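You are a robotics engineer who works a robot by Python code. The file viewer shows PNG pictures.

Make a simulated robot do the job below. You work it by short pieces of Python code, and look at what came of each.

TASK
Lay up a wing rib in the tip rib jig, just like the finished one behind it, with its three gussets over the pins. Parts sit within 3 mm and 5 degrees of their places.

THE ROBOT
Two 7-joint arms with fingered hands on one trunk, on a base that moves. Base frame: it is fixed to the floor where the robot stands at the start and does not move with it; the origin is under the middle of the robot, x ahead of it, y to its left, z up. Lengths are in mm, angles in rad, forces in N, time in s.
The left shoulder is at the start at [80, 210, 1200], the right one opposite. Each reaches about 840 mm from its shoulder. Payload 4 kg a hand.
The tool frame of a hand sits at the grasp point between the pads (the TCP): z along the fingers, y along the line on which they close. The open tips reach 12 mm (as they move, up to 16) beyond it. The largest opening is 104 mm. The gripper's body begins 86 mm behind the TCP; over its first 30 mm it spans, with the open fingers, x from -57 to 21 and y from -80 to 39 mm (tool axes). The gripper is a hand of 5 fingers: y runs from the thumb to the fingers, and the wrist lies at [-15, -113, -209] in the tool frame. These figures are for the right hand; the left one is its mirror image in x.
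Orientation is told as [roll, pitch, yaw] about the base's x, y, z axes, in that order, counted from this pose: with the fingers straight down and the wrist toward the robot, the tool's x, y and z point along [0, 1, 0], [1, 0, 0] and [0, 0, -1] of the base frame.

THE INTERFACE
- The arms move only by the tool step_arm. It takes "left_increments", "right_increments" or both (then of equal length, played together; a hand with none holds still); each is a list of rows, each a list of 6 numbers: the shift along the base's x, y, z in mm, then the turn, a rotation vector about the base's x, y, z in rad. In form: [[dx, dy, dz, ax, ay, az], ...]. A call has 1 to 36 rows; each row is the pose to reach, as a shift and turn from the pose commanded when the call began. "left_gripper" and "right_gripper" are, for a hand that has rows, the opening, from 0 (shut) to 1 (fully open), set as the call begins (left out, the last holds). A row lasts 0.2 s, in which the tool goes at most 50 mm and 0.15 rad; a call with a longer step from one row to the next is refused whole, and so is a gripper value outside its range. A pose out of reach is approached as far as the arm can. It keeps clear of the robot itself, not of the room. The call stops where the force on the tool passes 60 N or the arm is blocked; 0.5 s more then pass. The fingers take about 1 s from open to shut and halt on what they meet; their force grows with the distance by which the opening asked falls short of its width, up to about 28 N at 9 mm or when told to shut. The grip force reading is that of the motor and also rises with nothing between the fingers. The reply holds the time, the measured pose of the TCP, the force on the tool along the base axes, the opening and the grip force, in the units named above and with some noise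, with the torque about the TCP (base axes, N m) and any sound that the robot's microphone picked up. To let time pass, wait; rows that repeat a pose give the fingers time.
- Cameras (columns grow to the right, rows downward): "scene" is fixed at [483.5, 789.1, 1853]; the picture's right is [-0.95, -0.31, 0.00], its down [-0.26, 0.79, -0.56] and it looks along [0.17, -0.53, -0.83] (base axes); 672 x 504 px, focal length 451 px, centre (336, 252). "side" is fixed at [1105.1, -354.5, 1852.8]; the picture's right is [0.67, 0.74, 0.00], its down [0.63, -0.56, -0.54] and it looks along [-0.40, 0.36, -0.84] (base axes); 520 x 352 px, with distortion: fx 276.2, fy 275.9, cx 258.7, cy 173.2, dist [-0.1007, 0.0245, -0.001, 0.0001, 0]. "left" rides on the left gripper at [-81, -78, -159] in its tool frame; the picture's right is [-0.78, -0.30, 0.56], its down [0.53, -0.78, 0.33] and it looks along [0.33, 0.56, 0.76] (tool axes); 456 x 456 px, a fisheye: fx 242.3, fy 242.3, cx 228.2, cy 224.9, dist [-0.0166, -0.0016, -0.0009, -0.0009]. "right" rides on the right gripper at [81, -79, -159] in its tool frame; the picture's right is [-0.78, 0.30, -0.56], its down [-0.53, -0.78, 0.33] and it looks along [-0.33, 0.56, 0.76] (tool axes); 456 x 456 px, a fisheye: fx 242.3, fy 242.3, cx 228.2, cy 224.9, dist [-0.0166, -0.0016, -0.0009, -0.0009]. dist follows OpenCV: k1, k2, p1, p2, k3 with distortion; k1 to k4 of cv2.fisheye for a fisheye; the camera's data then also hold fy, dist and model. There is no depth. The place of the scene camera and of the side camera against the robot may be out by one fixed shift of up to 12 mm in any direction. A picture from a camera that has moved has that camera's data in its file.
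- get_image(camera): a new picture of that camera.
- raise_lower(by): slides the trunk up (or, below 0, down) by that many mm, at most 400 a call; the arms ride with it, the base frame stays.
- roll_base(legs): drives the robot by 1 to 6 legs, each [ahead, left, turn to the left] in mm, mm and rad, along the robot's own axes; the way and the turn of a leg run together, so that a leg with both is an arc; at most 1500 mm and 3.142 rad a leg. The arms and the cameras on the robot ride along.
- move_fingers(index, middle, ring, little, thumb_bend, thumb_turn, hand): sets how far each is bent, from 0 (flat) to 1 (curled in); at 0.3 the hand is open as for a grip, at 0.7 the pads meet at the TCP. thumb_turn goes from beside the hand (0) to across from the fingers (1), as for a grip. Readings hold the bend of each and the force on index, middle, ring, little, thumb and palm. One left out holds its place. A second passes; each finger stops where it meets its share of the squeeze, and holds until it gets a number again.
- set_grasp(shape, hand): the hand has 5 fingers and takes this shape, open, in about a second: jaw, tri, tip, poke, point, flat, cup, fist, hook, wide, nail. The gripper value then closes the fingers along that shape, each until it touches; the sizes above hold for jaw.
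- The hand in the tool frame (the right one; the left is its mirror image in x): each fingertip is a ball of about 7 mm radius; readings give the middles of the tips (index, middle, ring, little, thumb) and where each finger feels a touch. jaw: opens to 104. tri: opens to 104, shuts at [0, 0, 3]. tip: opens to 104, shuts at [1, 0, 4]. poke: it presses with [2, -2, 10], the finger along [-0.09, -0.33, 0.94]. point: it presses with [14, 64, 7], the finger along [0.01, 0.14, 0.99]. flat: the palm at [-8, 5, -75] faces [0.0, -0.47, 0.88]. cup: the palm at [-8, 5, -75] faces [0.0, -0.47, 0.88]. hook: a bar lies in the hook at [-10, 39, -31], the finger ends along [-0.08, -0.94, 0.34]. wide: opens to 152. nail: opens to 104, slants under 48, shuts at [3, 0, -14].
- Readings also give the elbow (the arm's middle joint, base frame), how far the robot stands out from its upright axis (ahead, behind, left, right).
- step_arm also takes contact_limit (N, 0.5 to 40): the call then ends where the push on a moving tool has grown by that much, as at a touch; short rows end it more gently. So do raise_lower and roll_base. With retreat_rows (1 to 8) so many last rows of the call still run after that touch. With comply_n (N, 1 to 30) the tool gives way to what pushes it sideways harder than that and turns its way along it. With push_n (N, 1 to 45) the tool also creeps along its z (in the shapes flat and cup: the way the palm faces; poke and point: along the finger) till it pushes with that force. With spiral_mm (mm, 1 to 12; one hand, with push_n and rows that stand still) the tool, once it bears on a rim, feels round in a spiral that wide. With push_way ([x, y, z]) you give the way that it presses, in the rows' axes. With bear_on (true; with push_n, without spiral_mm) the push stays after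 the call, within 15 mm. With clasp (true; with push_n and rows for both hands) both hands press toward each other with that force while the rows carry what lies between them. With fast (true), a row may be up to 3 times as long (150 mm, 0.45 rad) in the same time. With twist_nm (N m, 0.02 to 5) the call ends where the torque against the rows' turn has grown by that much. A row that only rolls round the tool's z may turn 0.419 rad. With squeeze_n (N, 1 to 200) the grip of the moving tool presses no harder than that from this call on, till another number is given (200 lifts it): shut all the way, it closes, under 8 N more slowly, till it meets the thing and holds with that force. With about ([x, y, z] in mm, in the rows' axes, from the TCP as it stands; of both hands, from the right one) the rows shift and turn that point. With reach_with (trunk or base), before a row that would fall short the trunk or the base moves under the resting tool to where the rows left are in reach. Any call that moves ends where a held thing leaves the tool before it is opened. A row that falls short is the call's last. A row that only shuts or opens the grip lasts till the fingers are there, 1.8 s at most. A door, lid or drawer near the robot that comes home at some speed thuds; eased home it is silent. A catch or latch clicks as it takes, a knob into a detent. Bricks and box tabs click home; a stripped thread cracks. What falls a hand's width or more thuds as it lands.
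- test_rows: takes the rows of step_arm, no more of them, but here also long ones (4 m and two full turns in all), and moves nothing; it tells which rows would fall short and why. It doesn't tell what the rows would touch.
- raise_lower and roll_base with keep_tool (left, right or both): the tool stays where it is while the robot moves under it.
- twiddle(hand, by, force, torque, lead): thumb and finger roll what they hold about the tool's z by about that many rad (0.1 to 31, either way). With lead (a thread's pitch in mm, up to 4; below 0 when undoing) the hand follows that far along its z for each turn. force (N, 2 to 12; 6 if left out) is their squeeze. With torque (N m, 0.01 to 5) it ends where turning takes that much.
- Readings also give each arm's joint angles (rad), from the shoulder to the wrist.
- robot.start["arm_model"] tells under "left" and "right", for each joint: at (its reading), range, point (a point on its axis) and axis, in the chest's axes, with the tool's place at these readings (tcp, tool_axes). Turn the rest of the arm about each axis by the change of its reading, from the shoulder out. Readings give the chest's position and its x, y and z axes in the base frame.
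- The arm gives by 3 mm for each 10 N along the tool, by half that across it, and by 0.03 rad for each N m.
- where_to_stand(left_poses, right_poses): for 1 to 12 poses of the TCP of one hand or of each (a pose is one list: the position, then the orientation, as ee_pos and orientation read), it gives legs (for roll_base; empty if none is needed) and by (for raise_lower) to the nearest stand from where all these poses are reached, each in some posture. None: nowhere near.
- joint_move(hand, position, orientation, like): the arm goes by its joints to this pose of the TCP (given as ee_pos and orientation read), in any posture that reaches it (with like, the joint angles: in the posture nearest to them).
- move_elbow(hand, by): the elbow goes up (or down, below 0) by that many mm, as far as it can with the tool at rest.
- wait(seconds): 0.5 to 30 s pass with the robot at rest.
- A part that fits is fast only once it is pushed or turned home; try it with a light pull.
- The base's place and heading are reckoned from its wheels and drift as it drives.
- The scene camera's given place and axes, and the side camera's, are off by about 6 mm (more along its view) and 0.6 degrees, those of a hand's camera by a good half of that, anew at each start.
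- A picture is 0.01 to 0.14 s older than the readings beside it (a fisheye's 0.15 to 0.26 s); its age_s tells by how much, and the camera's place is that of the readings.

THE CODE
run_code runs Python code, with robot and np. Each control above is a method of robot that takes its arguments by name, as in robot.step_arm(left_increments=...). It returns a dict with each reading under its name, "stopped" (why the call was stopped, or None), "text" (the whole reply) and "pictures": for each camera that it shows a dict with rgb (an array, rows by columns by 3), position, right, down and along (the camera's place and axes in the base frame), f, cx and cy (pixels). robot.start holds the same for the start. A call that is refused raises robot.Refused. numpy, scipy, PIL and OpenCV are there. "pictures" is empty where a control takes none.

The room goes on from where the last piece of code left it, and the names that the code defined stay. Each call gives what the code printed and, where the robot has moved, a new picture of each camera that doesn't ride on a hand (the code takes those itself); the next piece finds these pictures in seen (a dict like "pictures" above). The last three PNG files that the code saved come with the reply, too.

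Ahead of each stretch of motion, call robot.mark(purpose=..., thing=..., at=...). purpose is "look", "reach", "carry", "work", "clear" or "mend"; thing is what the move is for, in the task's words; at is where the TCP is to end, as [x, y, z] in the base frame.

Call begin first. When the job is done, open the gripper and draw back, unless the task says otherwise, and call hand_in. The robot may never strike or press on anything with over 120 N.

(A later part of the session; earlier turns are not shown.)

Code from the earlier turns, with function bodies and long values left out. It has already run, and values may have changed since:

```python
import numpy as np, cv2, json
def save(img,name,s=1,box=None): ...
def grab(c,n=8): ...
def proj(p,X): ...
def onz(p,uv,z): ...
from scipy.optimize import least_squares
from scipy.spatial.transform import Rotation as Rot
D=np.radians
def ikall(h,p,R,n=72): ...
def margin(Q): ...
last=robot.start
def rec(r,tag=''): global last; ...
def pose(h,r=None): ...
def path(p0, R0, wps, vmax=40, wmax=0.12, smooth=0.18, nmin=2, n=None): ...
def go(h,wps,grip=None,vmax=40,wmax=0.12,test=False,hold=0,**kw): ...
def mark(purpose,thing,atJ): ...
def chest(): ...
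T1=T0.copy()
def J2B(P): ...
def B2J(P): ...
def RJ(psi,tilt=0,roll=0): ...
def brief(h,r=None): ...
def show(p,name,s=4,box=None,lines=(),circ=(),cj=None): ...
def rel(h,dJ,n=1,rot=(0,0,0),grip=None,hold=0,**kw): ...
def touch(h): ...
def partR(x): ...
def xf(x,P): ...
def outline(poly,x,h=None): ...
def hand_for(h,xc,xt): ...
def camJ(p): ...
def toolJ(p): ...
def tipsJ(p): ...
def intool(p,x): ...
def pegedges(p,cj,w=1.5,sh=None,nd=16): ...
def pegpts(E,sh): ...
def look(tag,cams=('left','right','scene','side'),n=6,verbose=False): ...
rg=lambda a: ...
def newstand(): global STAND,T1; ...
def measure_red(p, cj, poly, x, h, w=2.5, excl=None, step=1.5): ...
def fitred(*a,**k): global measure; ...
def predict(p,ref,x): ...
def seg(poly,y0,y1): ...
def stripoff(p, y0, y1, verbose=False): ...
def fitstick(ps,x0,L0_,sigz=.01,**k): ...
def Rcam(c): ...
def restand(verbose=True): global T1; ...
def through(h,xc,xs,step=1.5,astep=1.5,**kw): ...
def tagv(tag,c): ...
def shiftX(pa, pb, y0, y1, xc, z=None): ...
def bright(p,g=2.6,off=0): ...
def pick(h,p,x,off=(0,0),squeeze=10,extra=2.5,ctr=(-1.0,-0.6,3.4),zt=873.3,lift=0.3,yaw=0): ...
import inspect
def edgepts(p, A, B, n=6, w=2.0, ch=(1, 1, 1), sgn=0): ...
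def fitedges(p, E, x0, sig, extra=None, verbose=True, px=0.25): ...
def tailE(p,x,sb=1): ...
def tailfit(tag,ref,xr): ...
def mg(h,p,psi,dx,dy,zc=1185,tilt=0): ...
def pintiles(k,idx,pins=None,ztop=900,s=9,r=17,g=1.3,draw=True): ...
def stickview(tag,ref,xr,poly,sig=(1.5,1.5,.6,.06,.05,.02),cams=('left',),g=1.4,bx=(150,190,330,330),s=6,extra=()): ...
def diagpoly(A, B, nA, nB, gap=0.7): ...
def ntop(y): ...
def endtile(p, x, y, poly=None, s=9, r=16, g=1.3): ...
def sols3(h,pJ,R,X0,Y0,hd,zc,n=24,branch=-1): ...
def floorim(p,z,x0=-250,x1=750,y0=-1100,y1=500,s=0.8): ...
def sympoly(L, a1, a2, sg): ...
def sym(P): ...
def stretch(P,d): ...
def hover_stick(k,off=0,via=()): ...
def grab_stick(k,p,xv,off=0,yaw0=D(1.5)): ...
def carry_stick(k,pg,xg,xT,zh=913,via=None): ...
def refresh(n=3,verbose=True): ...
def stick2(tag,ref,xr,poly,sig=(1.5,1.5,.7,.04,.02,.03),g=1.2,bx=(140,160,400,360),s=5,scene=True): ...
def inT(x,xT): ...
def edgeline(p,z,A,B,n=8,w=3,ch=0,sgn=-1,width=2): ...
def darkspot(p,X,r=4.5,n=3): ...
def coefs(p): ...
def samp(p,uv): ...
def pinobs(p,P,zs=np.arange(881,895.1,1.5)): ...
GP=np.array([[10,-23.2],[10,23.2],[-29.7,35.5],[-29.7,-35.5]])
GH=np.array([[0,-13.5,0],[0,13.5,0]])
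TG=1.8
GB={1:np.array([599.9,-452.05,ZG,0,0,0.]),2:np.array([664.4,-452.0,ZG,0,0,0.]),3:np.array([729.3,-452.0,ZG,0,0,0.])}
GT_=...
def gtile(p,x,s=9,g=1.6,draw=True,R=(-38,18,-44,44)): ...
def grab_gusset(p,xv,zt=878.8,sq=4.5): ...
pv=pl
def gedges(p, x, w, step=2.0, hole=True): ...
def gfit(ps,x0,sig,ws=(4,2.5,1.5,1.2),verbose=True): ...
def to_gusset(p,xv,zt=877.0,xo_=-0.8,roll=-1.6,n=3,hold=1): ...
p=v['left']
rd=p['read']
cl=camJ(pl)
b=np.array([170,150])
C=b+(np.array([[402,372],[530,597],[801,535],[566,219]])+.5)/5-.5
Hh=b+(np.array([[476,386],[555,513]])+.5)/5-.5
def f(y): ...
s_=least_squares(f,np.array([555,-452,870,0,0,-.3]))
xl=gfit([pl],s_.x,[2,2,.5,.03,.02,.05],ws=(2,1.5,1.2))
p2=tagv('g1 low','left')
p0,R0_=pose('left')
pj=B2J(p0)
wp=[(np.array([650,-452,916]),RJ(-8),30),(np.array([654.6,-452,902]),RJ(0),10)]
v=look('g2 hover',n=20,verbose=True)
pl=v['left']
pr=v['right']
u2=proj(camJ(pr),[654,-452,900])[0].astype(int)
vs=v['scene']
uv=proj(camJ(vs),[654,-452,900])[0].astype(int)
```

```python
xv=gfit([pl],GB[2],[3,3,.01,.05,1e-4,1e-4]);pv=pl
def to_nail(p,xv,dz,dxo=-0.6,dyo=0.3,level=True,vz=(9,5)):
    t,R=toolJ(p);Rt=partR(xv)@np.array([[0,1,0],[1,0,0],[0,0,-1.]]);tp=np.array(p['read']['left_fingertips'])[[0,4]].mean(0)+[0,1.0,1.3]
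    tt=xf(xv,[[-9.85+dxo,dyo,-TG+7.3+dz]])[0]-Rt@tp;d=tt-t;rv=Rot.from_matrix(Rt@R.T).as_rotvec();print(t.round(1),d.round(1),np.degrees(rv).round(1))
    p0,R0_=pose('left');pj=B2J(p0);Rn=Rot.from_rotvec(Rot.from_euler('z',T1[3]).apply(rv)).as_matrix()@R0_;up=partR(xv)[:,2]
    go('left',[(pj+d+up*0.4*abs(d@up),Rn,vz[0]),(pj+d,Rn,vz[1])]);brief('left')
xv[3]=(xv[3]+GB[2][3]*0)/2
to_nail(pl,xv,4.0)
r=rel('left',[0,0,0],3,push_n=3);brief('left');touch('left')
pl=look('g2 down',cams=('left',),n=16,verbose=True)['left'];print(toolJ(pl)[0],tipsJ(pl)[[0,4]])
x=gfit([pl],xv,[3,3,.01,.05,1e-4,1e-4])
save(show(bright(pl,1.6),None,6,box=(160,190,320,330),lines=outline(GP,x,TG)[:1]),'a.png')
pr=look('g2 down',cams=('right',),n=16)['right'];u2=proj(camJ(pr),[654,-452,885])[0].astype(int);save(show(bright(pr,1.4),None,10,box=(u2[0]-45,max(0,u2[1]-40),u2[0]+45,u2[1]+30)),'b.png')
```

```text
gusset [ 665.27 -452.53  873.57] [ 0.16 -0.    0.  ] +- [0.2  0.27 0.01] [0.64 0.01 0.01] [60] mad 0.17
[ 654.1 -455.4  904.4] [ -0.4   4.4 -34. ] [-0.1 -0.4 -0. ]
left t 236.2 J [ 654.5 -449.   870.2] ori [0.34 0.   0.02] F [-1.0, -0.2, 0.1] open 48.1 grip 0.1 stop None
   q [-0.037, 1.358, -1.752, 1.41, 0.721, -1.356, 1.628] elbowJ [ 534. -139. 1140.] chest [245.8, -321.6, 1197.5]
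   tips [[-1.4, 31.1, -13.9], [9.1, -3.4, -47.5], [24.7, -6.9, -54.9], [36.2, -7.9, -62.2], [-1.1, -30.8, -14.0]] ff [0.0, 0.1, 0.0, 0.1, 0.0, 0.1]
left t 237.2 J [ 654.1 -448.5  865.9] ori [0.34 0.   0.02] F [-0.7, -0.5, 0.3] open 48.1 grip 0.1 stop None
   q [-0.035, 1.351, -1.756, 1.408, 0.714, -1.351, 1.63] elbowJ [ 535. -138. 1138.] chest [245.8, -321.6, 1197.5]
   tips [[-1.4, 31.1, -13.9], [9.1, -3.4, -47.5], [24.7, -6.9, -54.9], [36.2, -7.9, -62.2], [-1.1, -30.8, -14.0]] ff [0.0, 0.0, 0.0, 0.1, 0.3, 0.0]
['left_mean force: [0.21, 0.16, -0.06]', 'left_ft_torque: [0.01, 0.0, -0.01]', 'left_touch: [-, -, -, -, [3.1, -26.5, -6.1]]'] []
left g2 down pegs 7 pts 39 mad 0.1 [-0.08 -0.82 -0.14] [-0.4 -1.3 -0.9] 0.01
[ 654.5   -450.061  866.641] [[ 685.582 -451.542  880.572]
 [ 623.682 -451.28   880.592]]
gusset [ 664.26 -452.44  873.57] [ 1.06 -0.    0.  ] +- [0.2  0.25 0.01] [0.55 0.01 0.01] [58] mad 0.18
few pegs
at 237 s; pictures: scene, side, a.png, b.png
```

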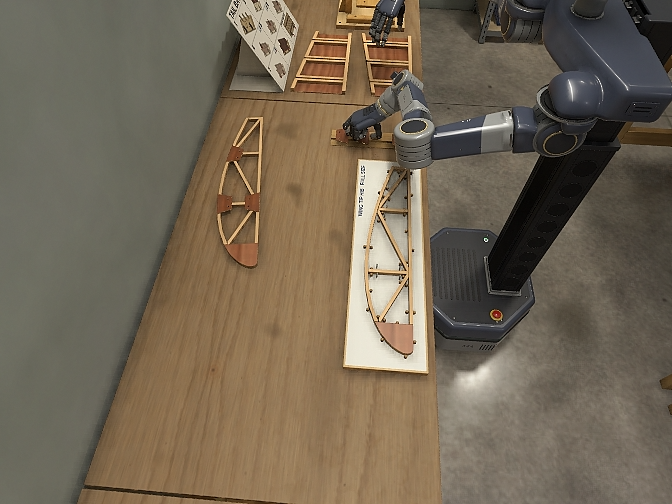

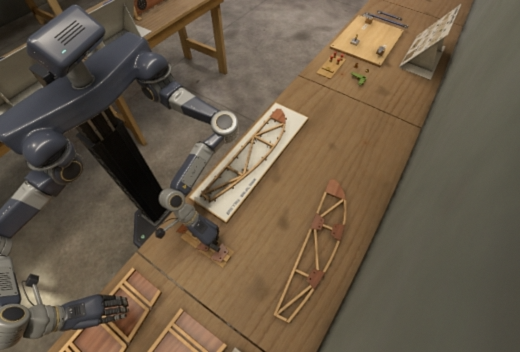

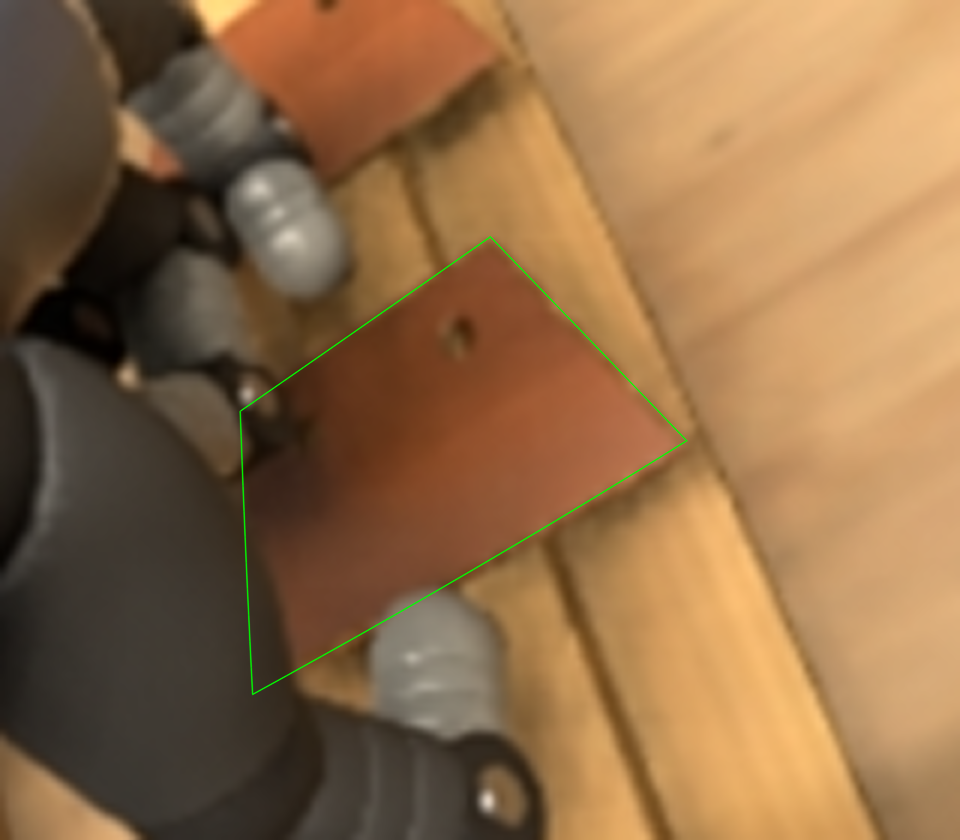

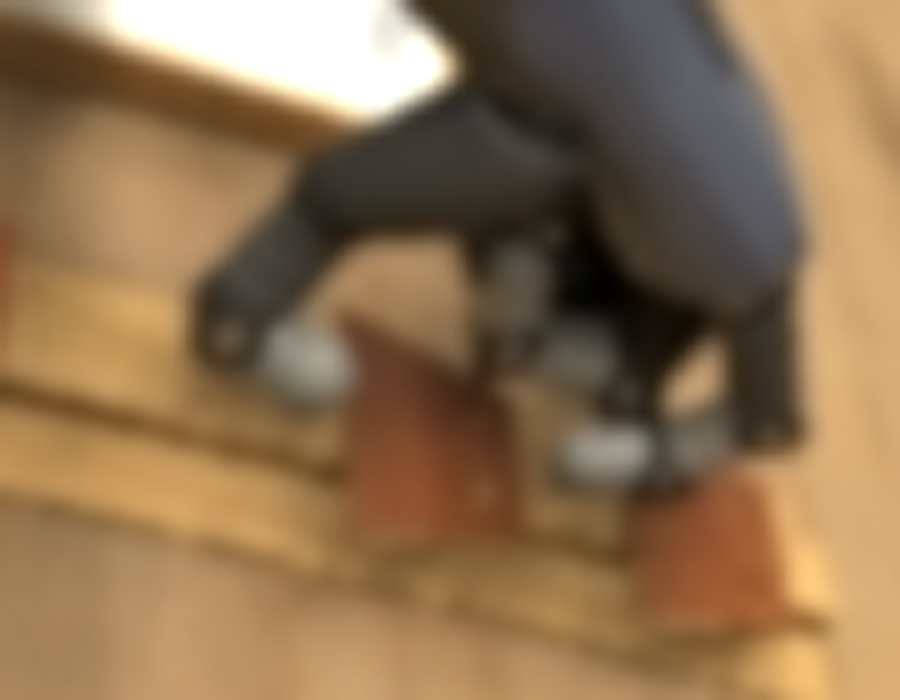

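```python
xv=x.copy()
r=rel('left',[0,0,0],3,push_n=3);brief('left');touch('left')
ff=last['left_finger forces']
if min(ff[0],ff[4])>0.3:
    r=rel('left',[0,0,0],2,push_n=3,grip=0.0,squeeze_n=5);brief('left');touch('left')
pg=look('g2 gripped',cams=('left',),n=16,verbose=True)['left'];print(toolJ(pg)[0],tipsJ(pg)[[0,4]])
xg=gfit([pg],xv,[3,3,3,.08,.06,.06]);print(((tipsJ(pg)[[0,4]]-xg[:3])@partR(xg)).round(1))
save(show(bright(pg,1.6),None,6,box=(160,190,320,330),lines=outline(GP,xg,TG)[:1]),'a.png')
pr=look('g2 gripped',cams=('right',),n=16)['right'];u2=proj(camJ(pr),[654,-452,885])[0].astype(int);save(show(bright(pr,1.4),None,10,box=(u2[0]-45,max(0,u2[1]-40),u2[0]+45,u2[1]+30)),'b.png')
```

```text
left t 238.0 J [ 654.  -448.8  865.6] ori [0.34 0.   0.02] F [-0.5, 1.0, 3.3] open 45.2 grip 0.0 stop None
   q [-0.037, 1.347, -1.756, 1.407, 0.712, -1.351, 1.63] elbowJ [ 533. -141. 1135.] chest [245.4, -321.6, 1197.6]
   tips [[-1.4, 31.1, -13.9], [9.1, -3.4, -47.5], [24.7, -6.9, -54.9], [36.2, -7.9, -62.2], [0.0, -30.5, -13.7]] ff [0.2, 0.0, 0.1, 0.0, 3.3, 0.0]
['left_mean force: [0.11, -0.27, 2.15]', 'left_ft_torque: [-0.02, 0.05, 0.02]', 'left_touch: [-, -, -, -, [2.4, -25.5, -5.6]]'] []
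left g2 gripped pegs 6 pts 36 mad 0.08 [ 0.53 -0.7   0.22] [-0.3 -0.9 -1.3] 0.1
[ 654.179 -450.748  865.657] [[ 685.269 -452.221  879.571]
 [ 623.668 -450.847  879.334]]
gusset [ 664.14 -452.81  874.23] [ 1.68  1.63 -0.7 ] +- [1.05 0.81 1.84] [0.68 1.52 1.82] [56] mad 0.18
[[ 21.2   0.1   5.1]
 [-40.3   3.3   5.5]]
few pegs
at 238 s; pictures: scene, side, a.png, b.png
```

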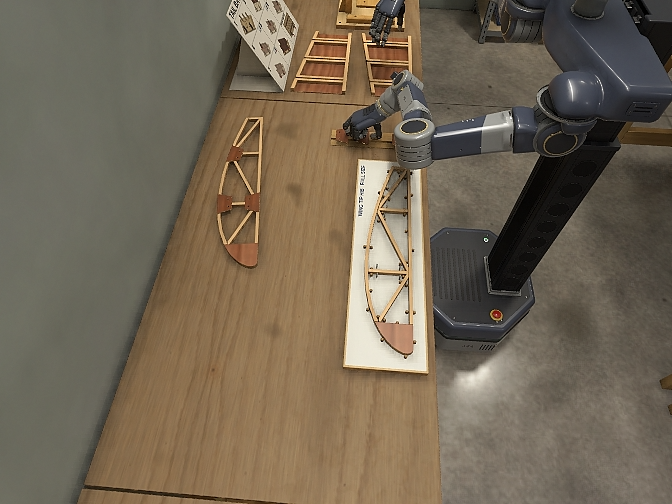

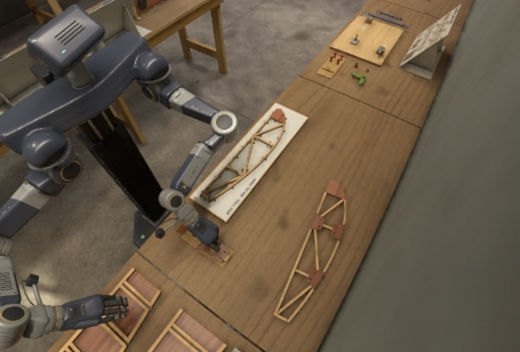

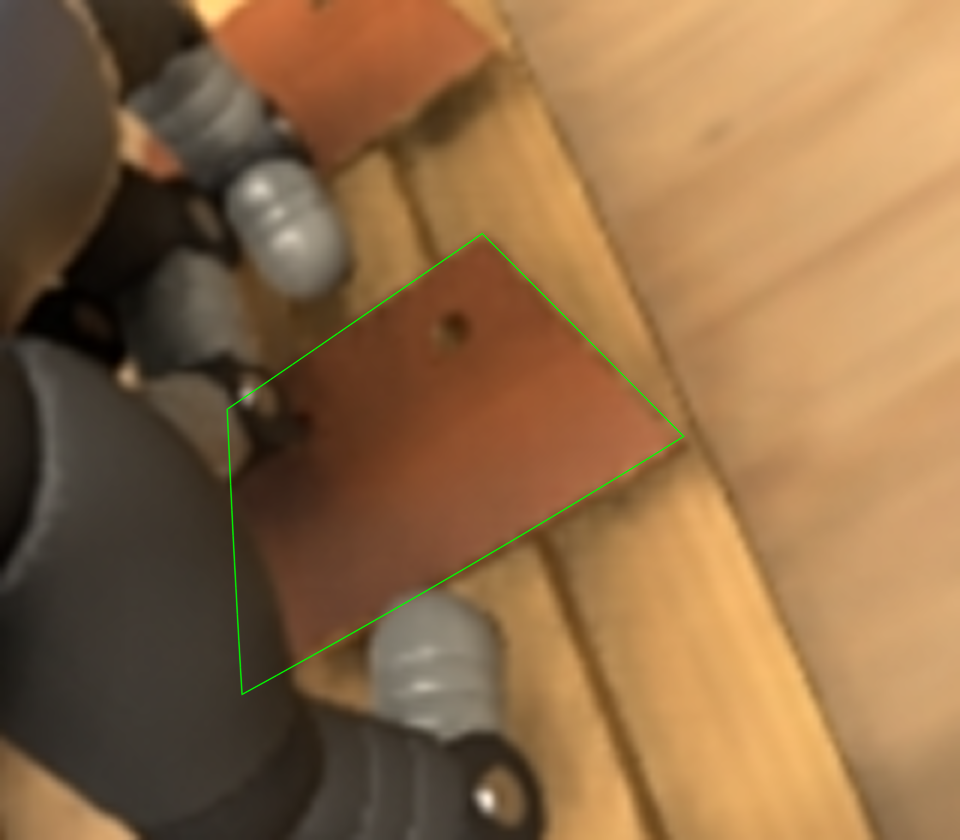

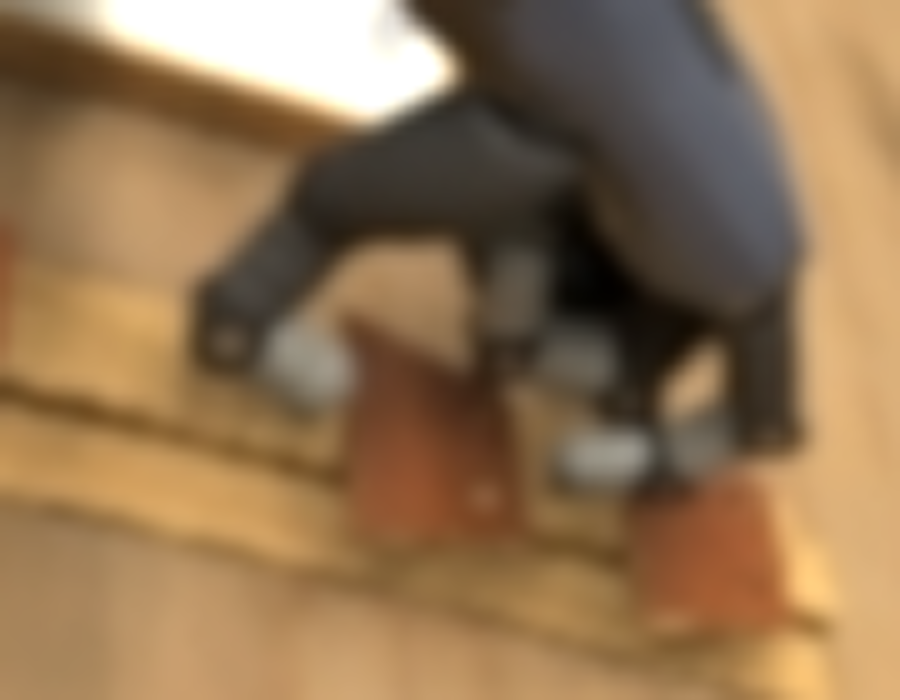

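```python
r=rel('left',[0,0,0],2,rot=(0,D(0.9),0),hold=1,push_n=3);brief('left');touch('left')
ff=last['left_finger forces']
if min(ff[0],ff[4])>0.35:
    r=rel('left',[0,0,0],2,push_n=3,grip=0.0,squeeze_n=5);brief('left');touch('left')
pg=look('g2 gripped',cams=('left',),n=16,verbose=True)['left'];print(toolJ(pg)[0],tipsJ(pg)[[0,4]])
xg=gfit([pg],xv,[3,3,3,.08,.06,.06]);print(((tipsJ(pg)[[0,4]]-xg[:3])@partR(xg)).round(1))
save(show(bright(pg,1.6),None,6,box=(160,190,320,330),lines=outline(GP,xg,TG)[:1]),'a.png')
pr=look('g2 gripped',cams=('right',),n=16)['right'];u2=proj(camJ(pr),[654,-452,885])[0].astype(int);save(show(bright(pr,1.4),None,10,box=(u2[0]-45,max(0,u2[1]-40),u2[0]+45,u2[1]+30)),'b.png')
```

```text
left t 238.8 J [ 654.  -449.   865.5] ori [-0.23  0.57 -0.1 ] F [0.2, 1.0, 3.5] open 45.2 grip 0.1 stop None
   q [-0.03, 1.346, -1.751, 1.407, 0.719, -1.342, 1.625] elbowJ [ 531. -135. 1134.] chest [245.4, -321.5, 1197.5]
   tips [[-0.4, 30.5, -13.9], [9.1, -3.4, -47.5], [24.7, -6.9, -54.9], [36.2, -7.9, -62.2], [0.0, -30.5, -13.7]] ff [1.2, 0.0, 0.1, 0.1, 2.3, 0.0]
['left_ft_torque: [-0.03, 0.01, 0.01]', 'left_touch: [[-4.1, 26.6, -7.6], -, -, -, [3.0, -26.3, -6.4]]'] []
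left t 239.7 J [ 654.2 -448.1  864.3] ori [-0.23  0.57 -0.1 ] F [0.4, 0.5, 0.8] open 38.0 grip 5.4 stop None
   q [-0.03, 1.346, -1.751, 1.407, 0.717, -1.342, 1.625] elbowJ [ 531. -135. 1134.] chest [245.6, -321.5, 1197.5]
   tips [[-1.8, 23.8, -14.5], [9.1, -3.4, -47.5], [24.7, -6.9, -54.9], [36.2, -7.9, -62.2], [-0.7, -27.0, -14.4]] ff [1.2, 0.0, 0.0, 0.1, 0.2, 0.0]
['left_mean force: [0.67, 0.54, 2.09]', 'left_ft_torque: [-0.01, -0.05, 0.02]', 'left_touch: [[-5.0, 20.3, -6.7], -, -, -, -]'] []
left g2 gripped pegs 6 pts 37 mad 0.11 [ 1.27 -0.58  0.03] [-0.1  0.2 -0.9] -0.0
[ 654.721 -450.142  865.197] [[ 678.633 -451.865  879.521]
 [ 627.833 -450.818  879.806]]
gusset [ 665.57 -452.69  874.34] [ 0.8   0.73 -0.18] +- [1.2  0.81 2.17] [0.8  2.   1.99] [46] mad 0.15
[[ 13.1   0.7   5.1]
 [-37.7   2.5   5.6]]
few pegs
at 240 s; pictures: scene, side, a.png, b.png
```

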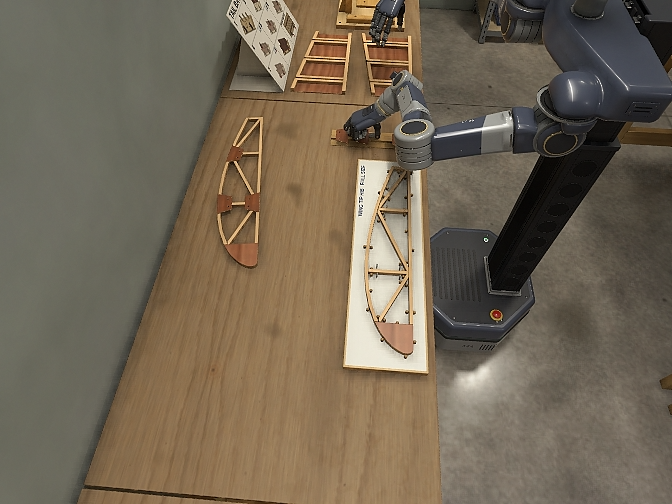

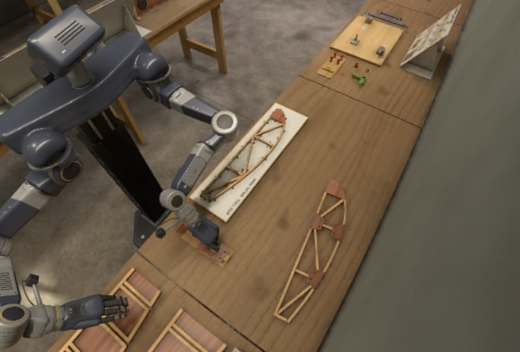

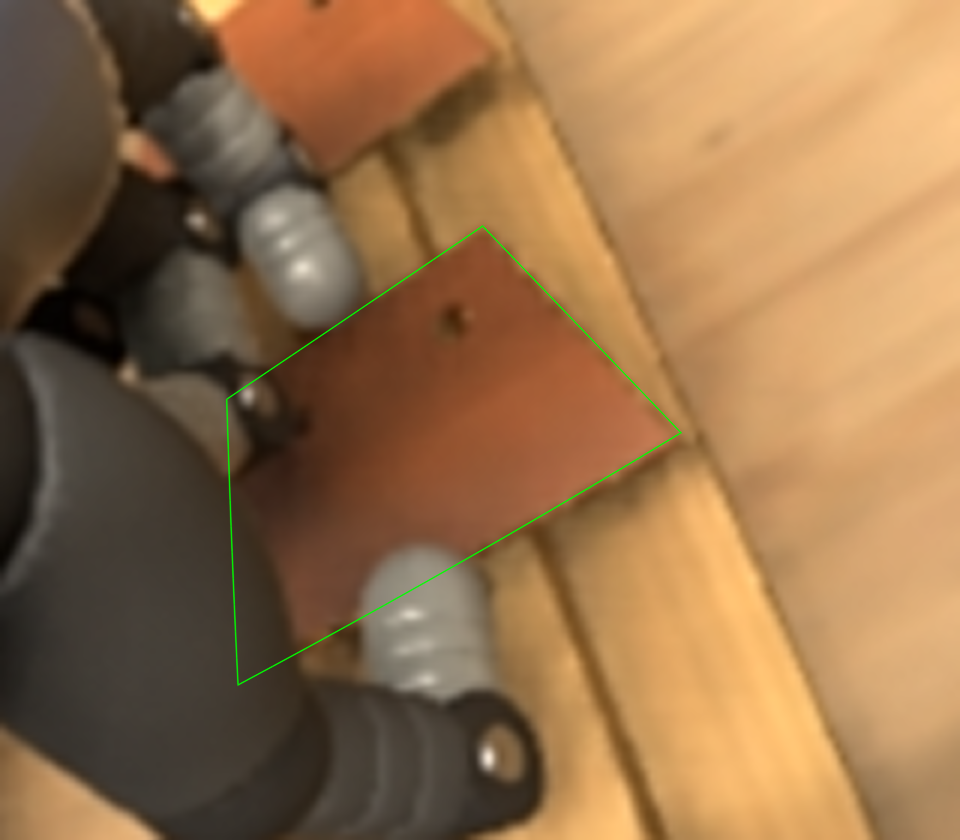

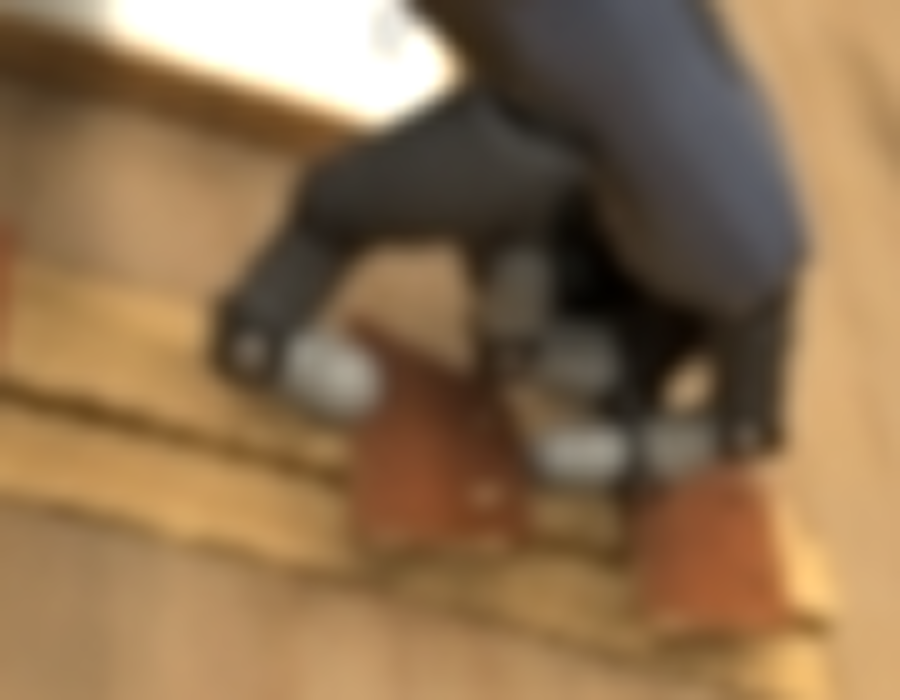

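```python
r=rel('left',[0,0,0],4,push_n=3);brief('left');touch('left');print(last['left_bend'])
def gview(tag,xr,sig=(3,3,3,.08,.06,.06),right=None,g=1.6):
    p=look(tag,cams=('left',),n=16,verbose=True)['left'];print('tool',toolJ(p)[0].round(2))
    x=gfit([p],xr,sig);print('tips in gusset',((tipsJ(p)[[0,4]]-x[:3])@partR(x)).round(1).tolist(),'intool',intool(p,x)[0].round(2))
    save(np.hstack([show(bright(p,g),None,5.5,box=(160,190,320,330)),show(bright(p,g),None,5.5,box=(160,190,320,330),lines=outline(GP,x,TG)[:1])]),'a.png')
    if right is not None:
        pr=grab('right',16);u2=proj(camJ(pr),right)[0].astype(int);y0=max(0,u2[1]-40);save(show(bright(pr,1.4),None,10,box=(u2[0]-45,y0,u2[0]+45,y0+70)),'b.png')
    return p,x
pg,xg=gview('g2 gripped2',xg,right=[654,-452,885])
```

```text
left t 240.8 J [ 653.8 -448.1  864.2] ori [-0.11  0.52  0.08] F [-0.1, 0.1, 1.6] open 35.2 grip 5.5 stop None
   q [-0.03, 1.346, -1.749, 1.407, 0.717, -1.344, 1.625] elbowJ [ 531. -135. 1134.] chest [245.5, -321.5, 1197.5]
   tips [[-1.8, 23.8, -14.5], [9.4, -3.1, -56.2], [24.7, -6.4, -62.1], [35.6, -6.2, -68.8], [-2.1, -26.9, -14.5]] ff [5.5, 0.0, 0.1, 0.0, 5.1, 0.0]
['left_mean force: [-0.51, 0.17, 2.87]', 'left_ft_torque: [0.02, -0.04, 0.01]', 'left_touch: [[0.4, 20.1, -8.9], -, -, -, [1.8, -19.7, -8.3]]'] []
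[0.69, 0.99, 1.0, 1.0, 0.47, 1.0]
left g2 gripped2 pegs 6 pts 35 mad 0.08 [ 1.49 -0.81 -0.04] [-0.4 -0.2 -1.2] 0.04
tool [ 654.36 -450.33  865.1 ]
gusset [ 665.01 -453.02  874.09] [ 0.31  1.38 -0.37] +- [1.21 0.79 2.17] [0.82 1.89 2.02] [45] mad 0.13
tips in gusset [[13.3, 1.0, 5.2], [-37.4, 0.9, 6.0]] intool [-2.74 10.58 -9.06]
at 241 s; pictures: scene, side, a.png, b.png
```

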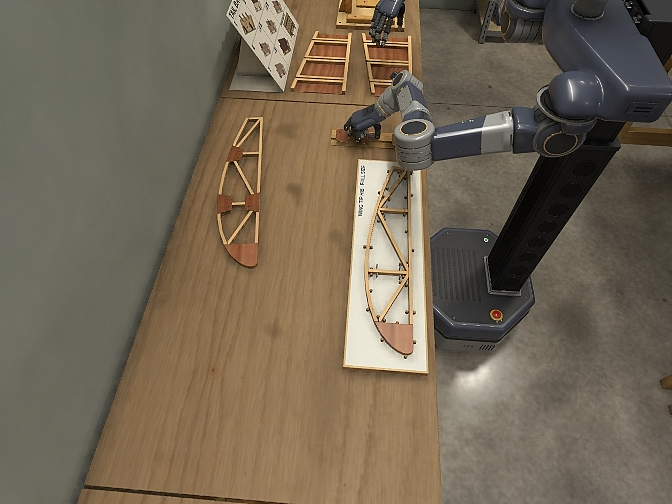

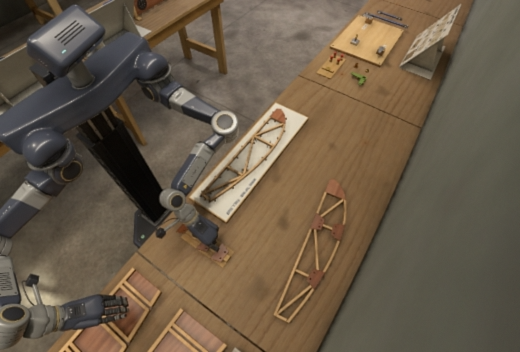

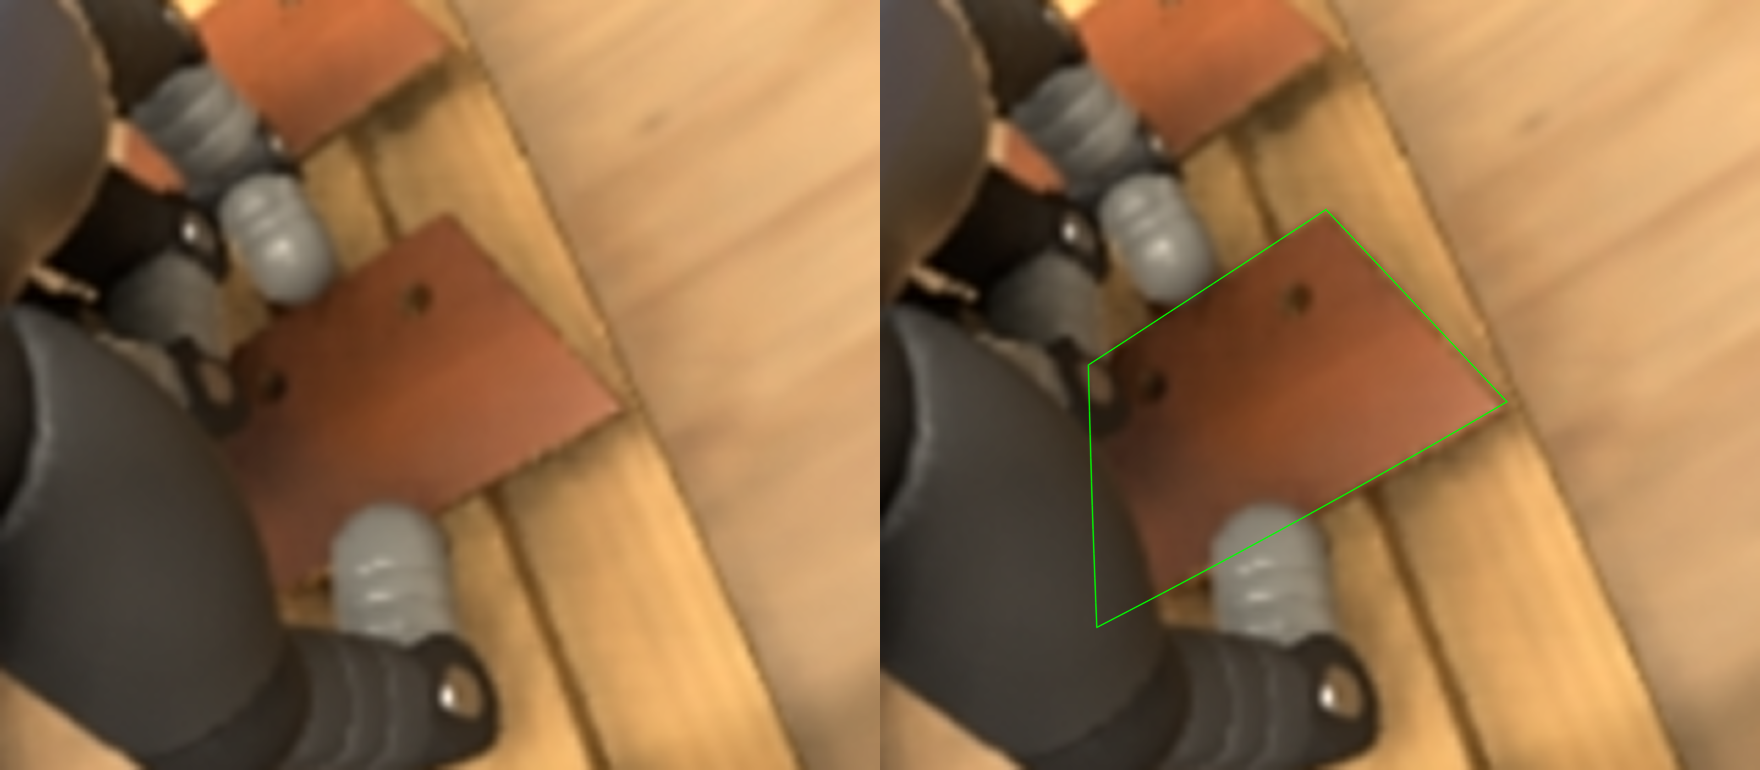

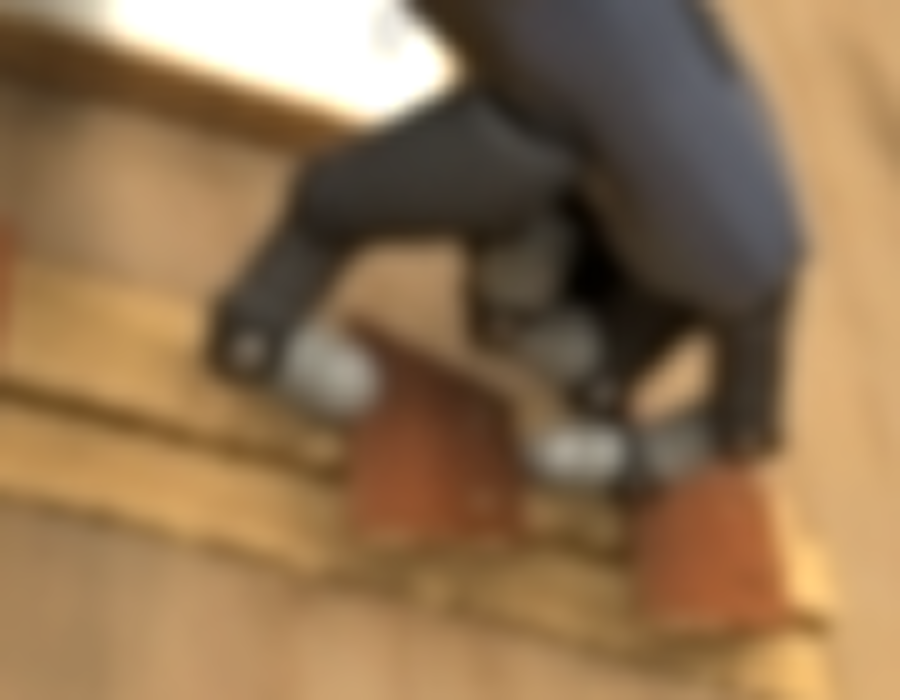

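```python
mark('carry','gusset',[530,52,886])
r=rel('left',[0,0,14],3,hold=2);brief('left');touch('left')
xr=xg.copy();xr[2]+=14
pg2,xg2=gview('g2 lifted',xr,right=[654,-452,895])
```

```text
left t 241.9 J [ 656.1 -449.1  878.1] ori [-0.29  0.57 -0.1 ] F [0.0, 0.6, 0.1] open 35.3 grip 5.3 stop None
   q [-0.024, 1.363, -1.726, 1.421, 0.735, -1.365, 1.607] elbowJ [ 532. -137. 1139.] chest [245.9, -321.6, 1197.5]
   tips [[-1.8, 23.8, -14.5], [8.5, -3.1, -56.6], [25.1, -6.2, -63.5], [37.3, -5.8, -68.6], [-2.1, -26.9, -14.5]] ff [4.6, 0.0, 0.0, 0.1, 4.4, 0.1]
['left_mean force: [-0.1, 0.12, 0.14]', 'left_ft_torque: [-0.02, -0.01, 0.01]', 'left_touch: [[1.3, 20.1, -7.2], -, -, -, [2.0, -20.1, -7.9]]'] []
left g2 lifted pegs 7 pts 45 mad 0.09 [ 1.52  0.03 -1.22] [-0.9  0.4 -1.8] 0.08
tool [ 655.13 -450.62  877.75]
gusset [ 665.34 -453.93  887.22] [-0.06  3.64  0.48] +- [1.17 0.78 2.16] [0.7  1.79 2.01] [54] mad 0.19
tips in gusset [[13.7, 1.9, 4.8], [-37.0, 1.5, 4.9]] intool [-3.36 10.12 -9.56]
at 242 s; pictures: scene, side, a.png, b.png
```

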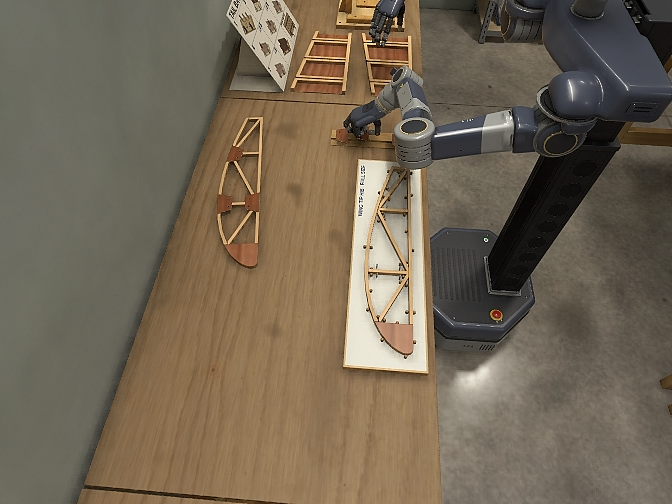

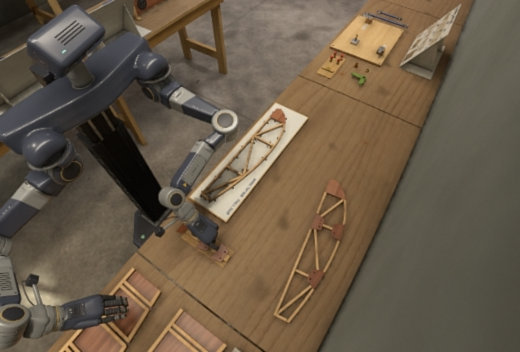

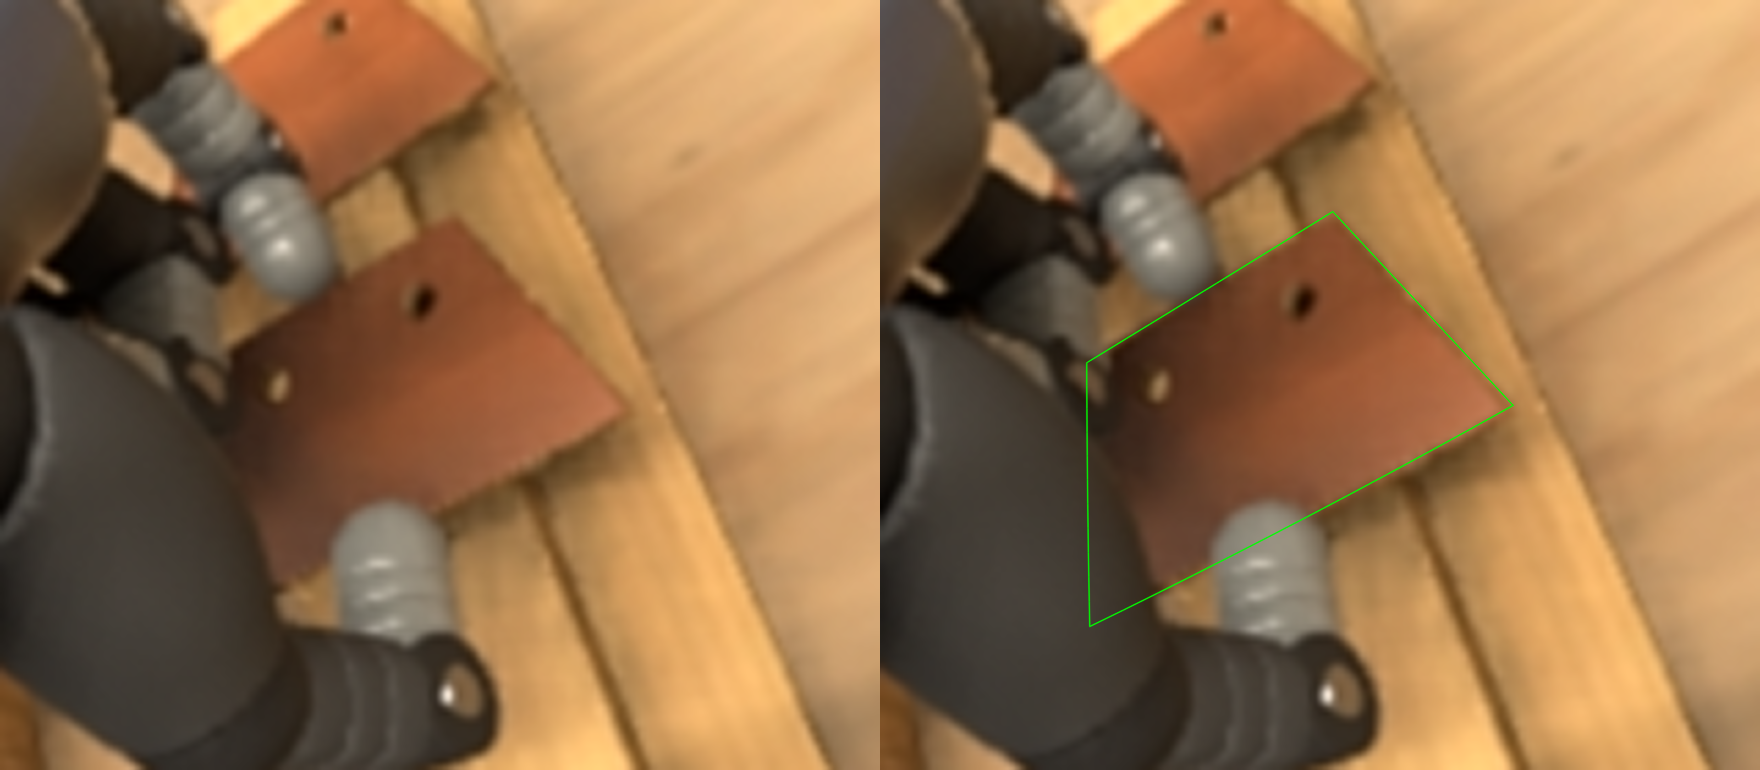

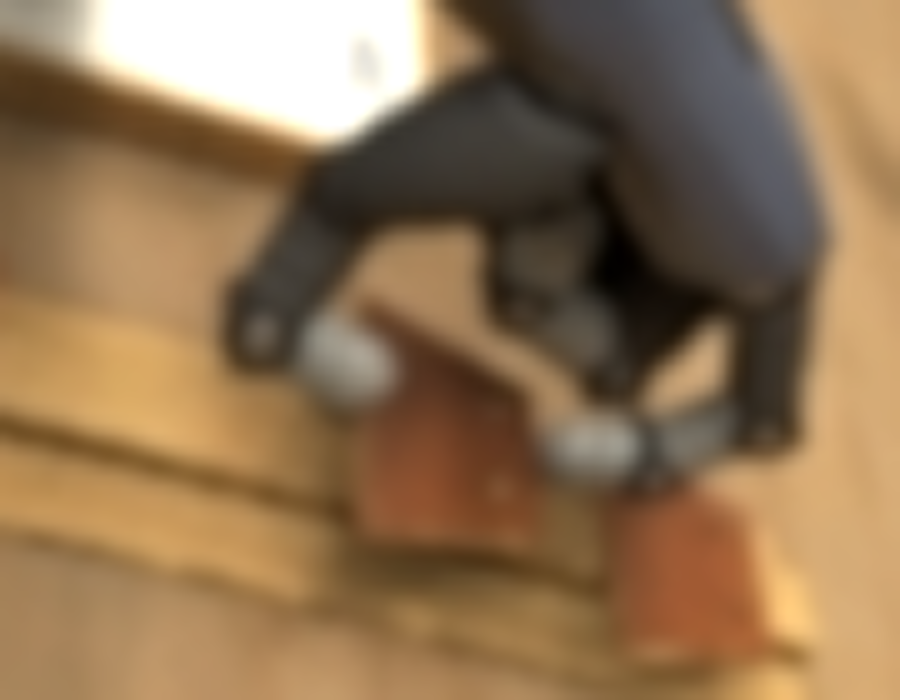

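```python
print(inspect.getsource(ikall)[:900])
def gcarry_wp(xg,xT,sgn,zh=905):
    xt=xT.copy();xt[2]=zh;xc=xg.copy();xc[4]*=0.5;xc[5]*=0.5;w=hand_for('left',xc,xt);p0,R0_=pose('left');pj=B2J(p0);d=(w[0]-pj)*[1,1,0];u=d/np.linalg.norm(d)
    rv=Rot.from_matrix(w[1]@R0_.T).as_rotvec()
    if sgn and np.sign(rv[2])!=sgn: rv=rv*(1-2*np.pi/np.linalg.norm(rv))
    Ri=lambda s:(Rot.from_rotvec(s*rv)*Rot.from_matrix(R0_)).as_matrix()
    zc=max(935,w[0][2]+30)
    return [(np.r_[(pj+u*12)[:2],915],Ri(.04),18),(np.r_[(pj+d*.33)[:2],zc],Ri(.35),38),(np.r_[(pj+d*.66)[:2],zc],Ri(.68),38),(np.r_[(w[0]-u*18)[:2],w[0][2]+18],Ri(.97),38),(w[0],w[1],12)]
for k in (2,3):
  for sgn in (-1,1):
    wp=gcarry_wp(xg2,GT_[k],sgn);print(k,sgn,wp[-1][0].round(0));r=go('left',wp,wmax=0.135,test=True)
```

```text
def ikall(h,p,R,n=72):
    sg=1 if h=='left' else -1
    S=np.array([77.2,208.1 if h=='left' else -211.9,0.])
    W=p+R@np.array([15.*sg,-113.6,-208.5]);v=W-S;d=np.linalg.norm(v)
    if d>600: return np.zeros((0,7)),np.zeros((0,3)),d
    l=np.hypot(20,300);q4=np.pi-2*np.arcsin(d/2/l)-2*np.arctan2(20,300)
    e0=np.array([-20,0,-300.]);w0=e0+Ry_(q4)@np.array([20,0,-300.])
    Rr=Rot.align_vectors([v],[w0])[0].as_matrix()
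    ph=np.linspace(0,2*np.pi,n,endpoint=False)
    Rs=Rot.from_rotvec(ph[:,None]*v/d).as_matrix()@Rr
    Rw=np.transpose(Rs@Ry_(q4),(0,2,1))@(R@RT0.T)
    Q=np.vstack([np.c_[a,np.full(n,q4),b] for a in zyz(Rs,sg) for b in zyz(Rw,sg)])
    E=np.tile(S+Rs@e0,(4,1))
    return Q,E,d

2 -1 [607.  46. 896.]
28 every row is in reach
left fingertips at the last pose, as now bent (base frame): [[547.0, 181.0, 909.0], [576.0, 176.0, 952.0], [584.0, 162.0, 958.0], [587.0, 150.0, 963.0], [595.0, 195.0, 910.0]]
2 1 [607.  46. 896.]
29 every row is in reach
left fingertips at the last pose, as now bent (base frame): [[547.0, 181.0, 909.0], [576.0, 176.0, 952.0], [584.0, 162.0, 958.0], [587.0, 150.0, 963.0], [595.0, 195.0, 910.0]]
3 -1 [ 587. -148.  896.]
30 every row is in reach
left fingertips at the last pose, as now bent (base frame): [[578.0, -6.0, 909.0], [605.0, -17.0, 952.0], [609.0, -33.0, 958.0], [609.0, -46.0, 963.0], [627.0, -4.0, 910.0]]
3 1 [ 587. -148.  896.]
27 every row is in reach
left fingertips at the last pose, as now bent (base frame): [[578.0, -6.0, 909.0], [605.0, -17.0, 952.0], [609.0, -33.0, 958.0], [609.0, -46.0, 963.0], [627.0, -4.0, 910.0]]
at 242 s; pictures: scene, side
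```

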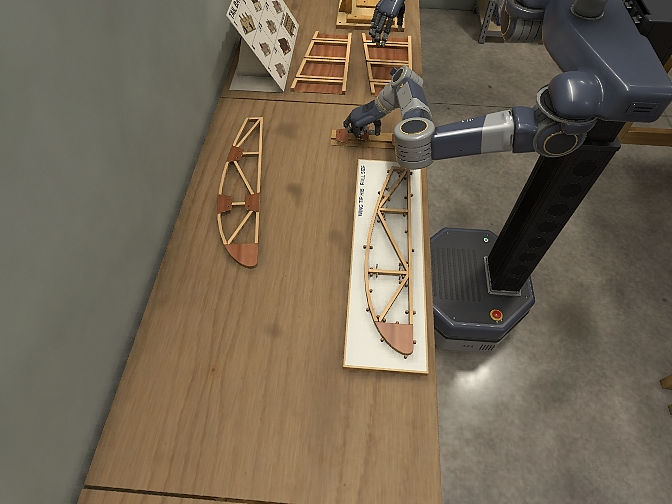

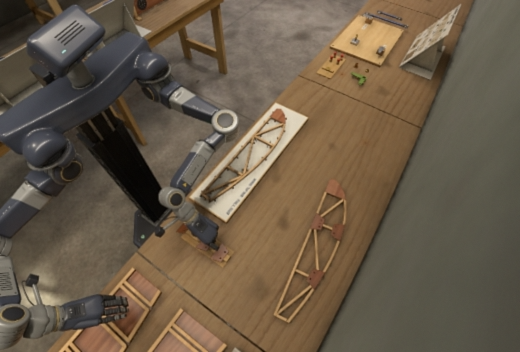

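```python
def track(wp,wmax=0.135):
    p0,R0=pose('left');rows=path(p0,R0,[(J2B(w[0]),)+tuple(w[1:]) for w in wp],40,wmax);c,Rc=chest();q=np.array(last['left_joint angles']);out=[]
    for r in rows:
        Q,E,d=ikall('left',Rc.T@(p0+r[:3]-c),Rc.T@Rot.from_rotvec(r[3:]).as_matrix()@R0,360)
        if len(Q)==0: out.append(None);continue
        m=margin(Q);cost=((Q-q)**2).sum(1)+0.02*np.clip(0.6-m,0,None)**2*10+100*(m<0.02);i=np.argmin(cost);q=Q[i];out.append((m[i],q,B2J(E[i]@Rc.T+c),d))
    return out
for sgn in (-1,1):
    o=track(gcarry_wp(xg2,GT_[2],sgn));print(sgn)
    for a in o[::4]+o[-1:]: print('  ',round(a[0],2),a[1].round(2),a[2].round(0),round(a[3]))
```

```text
-1
   0.65 [-0.01  1.37 -1.72  1.43  0.74 -1.35  1.58] [ 533. -134. 1141.] 427
   0.7 [ 0.29  1.46 -1.72  1.66  0.87 -1.14  1.2 ] [ 519.  -49. 1169.] 375
   0.68 [ 0.68  1.49 -1.7   1.72  1.35 -0.84  0.21] [ 460.   50. 1176.] 361
   0.79 [ 0.85  1.37 -1.55  1.53  1.84 -1.16 -0.85] [ 417.   82. 1139.] 404
   0.42 [ 0.85  1.39 -1.51  1.25  2.   -1.59 -1.55] [ 418.   82. 1142.] 462
   0.12 [ 0.8   1.47 -1.64  1.02  1.99 -1.88 -2.22] [ 432.   76. 1168.] 505
   0.06 [ 0.79  1.54 -1.86  0.92  1.86 -1.95 -2.86] [ 437.   74. 1196.] 520
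   0.02 [ 0.61  1.77 -2.54  0.9  -0.75  1.66 -0.01] [ 471.   23. 1273.] 522
1
   0.64 [-0.02  1.37 -1.72  1.42  0.74 -1.37  1.61] [ 533. -137. 1140.] 428
   0.35 [ 0.02  1.41 -1.65  1.49  0.8  -1.65  1.84] [ 535. -126. 1152.] 413
   0.08 [ 0.11  1.42 -1.62  1.52  0.91 -1.92  2.22] [ 531.  -99. 1153.] 407
   0.02 [ 0.24  1.53 -1.72  1.49  1.21 -1.99  2.62] [ 525.  -62. 1188.] 414
   0.03 [ 0.4   1.6  -1.81  1.41  1.48 -1.97  2.92] [ 507.  -17. 1212.] 431
   0.03 [ 0.35  1.96 -2.48  1.27  2.2  -1.57  2.98] [ 491.  -48. 1325.] 459
   0.14 [ 0.59  1.82 -2.42  1.04 -0.88  1.68 -0.01] [ 470.   17. 1288.] 500
   0.25 [ 0.69  1.7  -2.31  0.9  -0.96  1.74  0.06] [ 457.   48. 1250.] 522
   0.25 [ 0.69  1.7  -2.31  0.9  -0.96  1.74  0.06] [ 457.   48. 1250.] 522
at 242 s; pictures: none, as the robot has not moved
```

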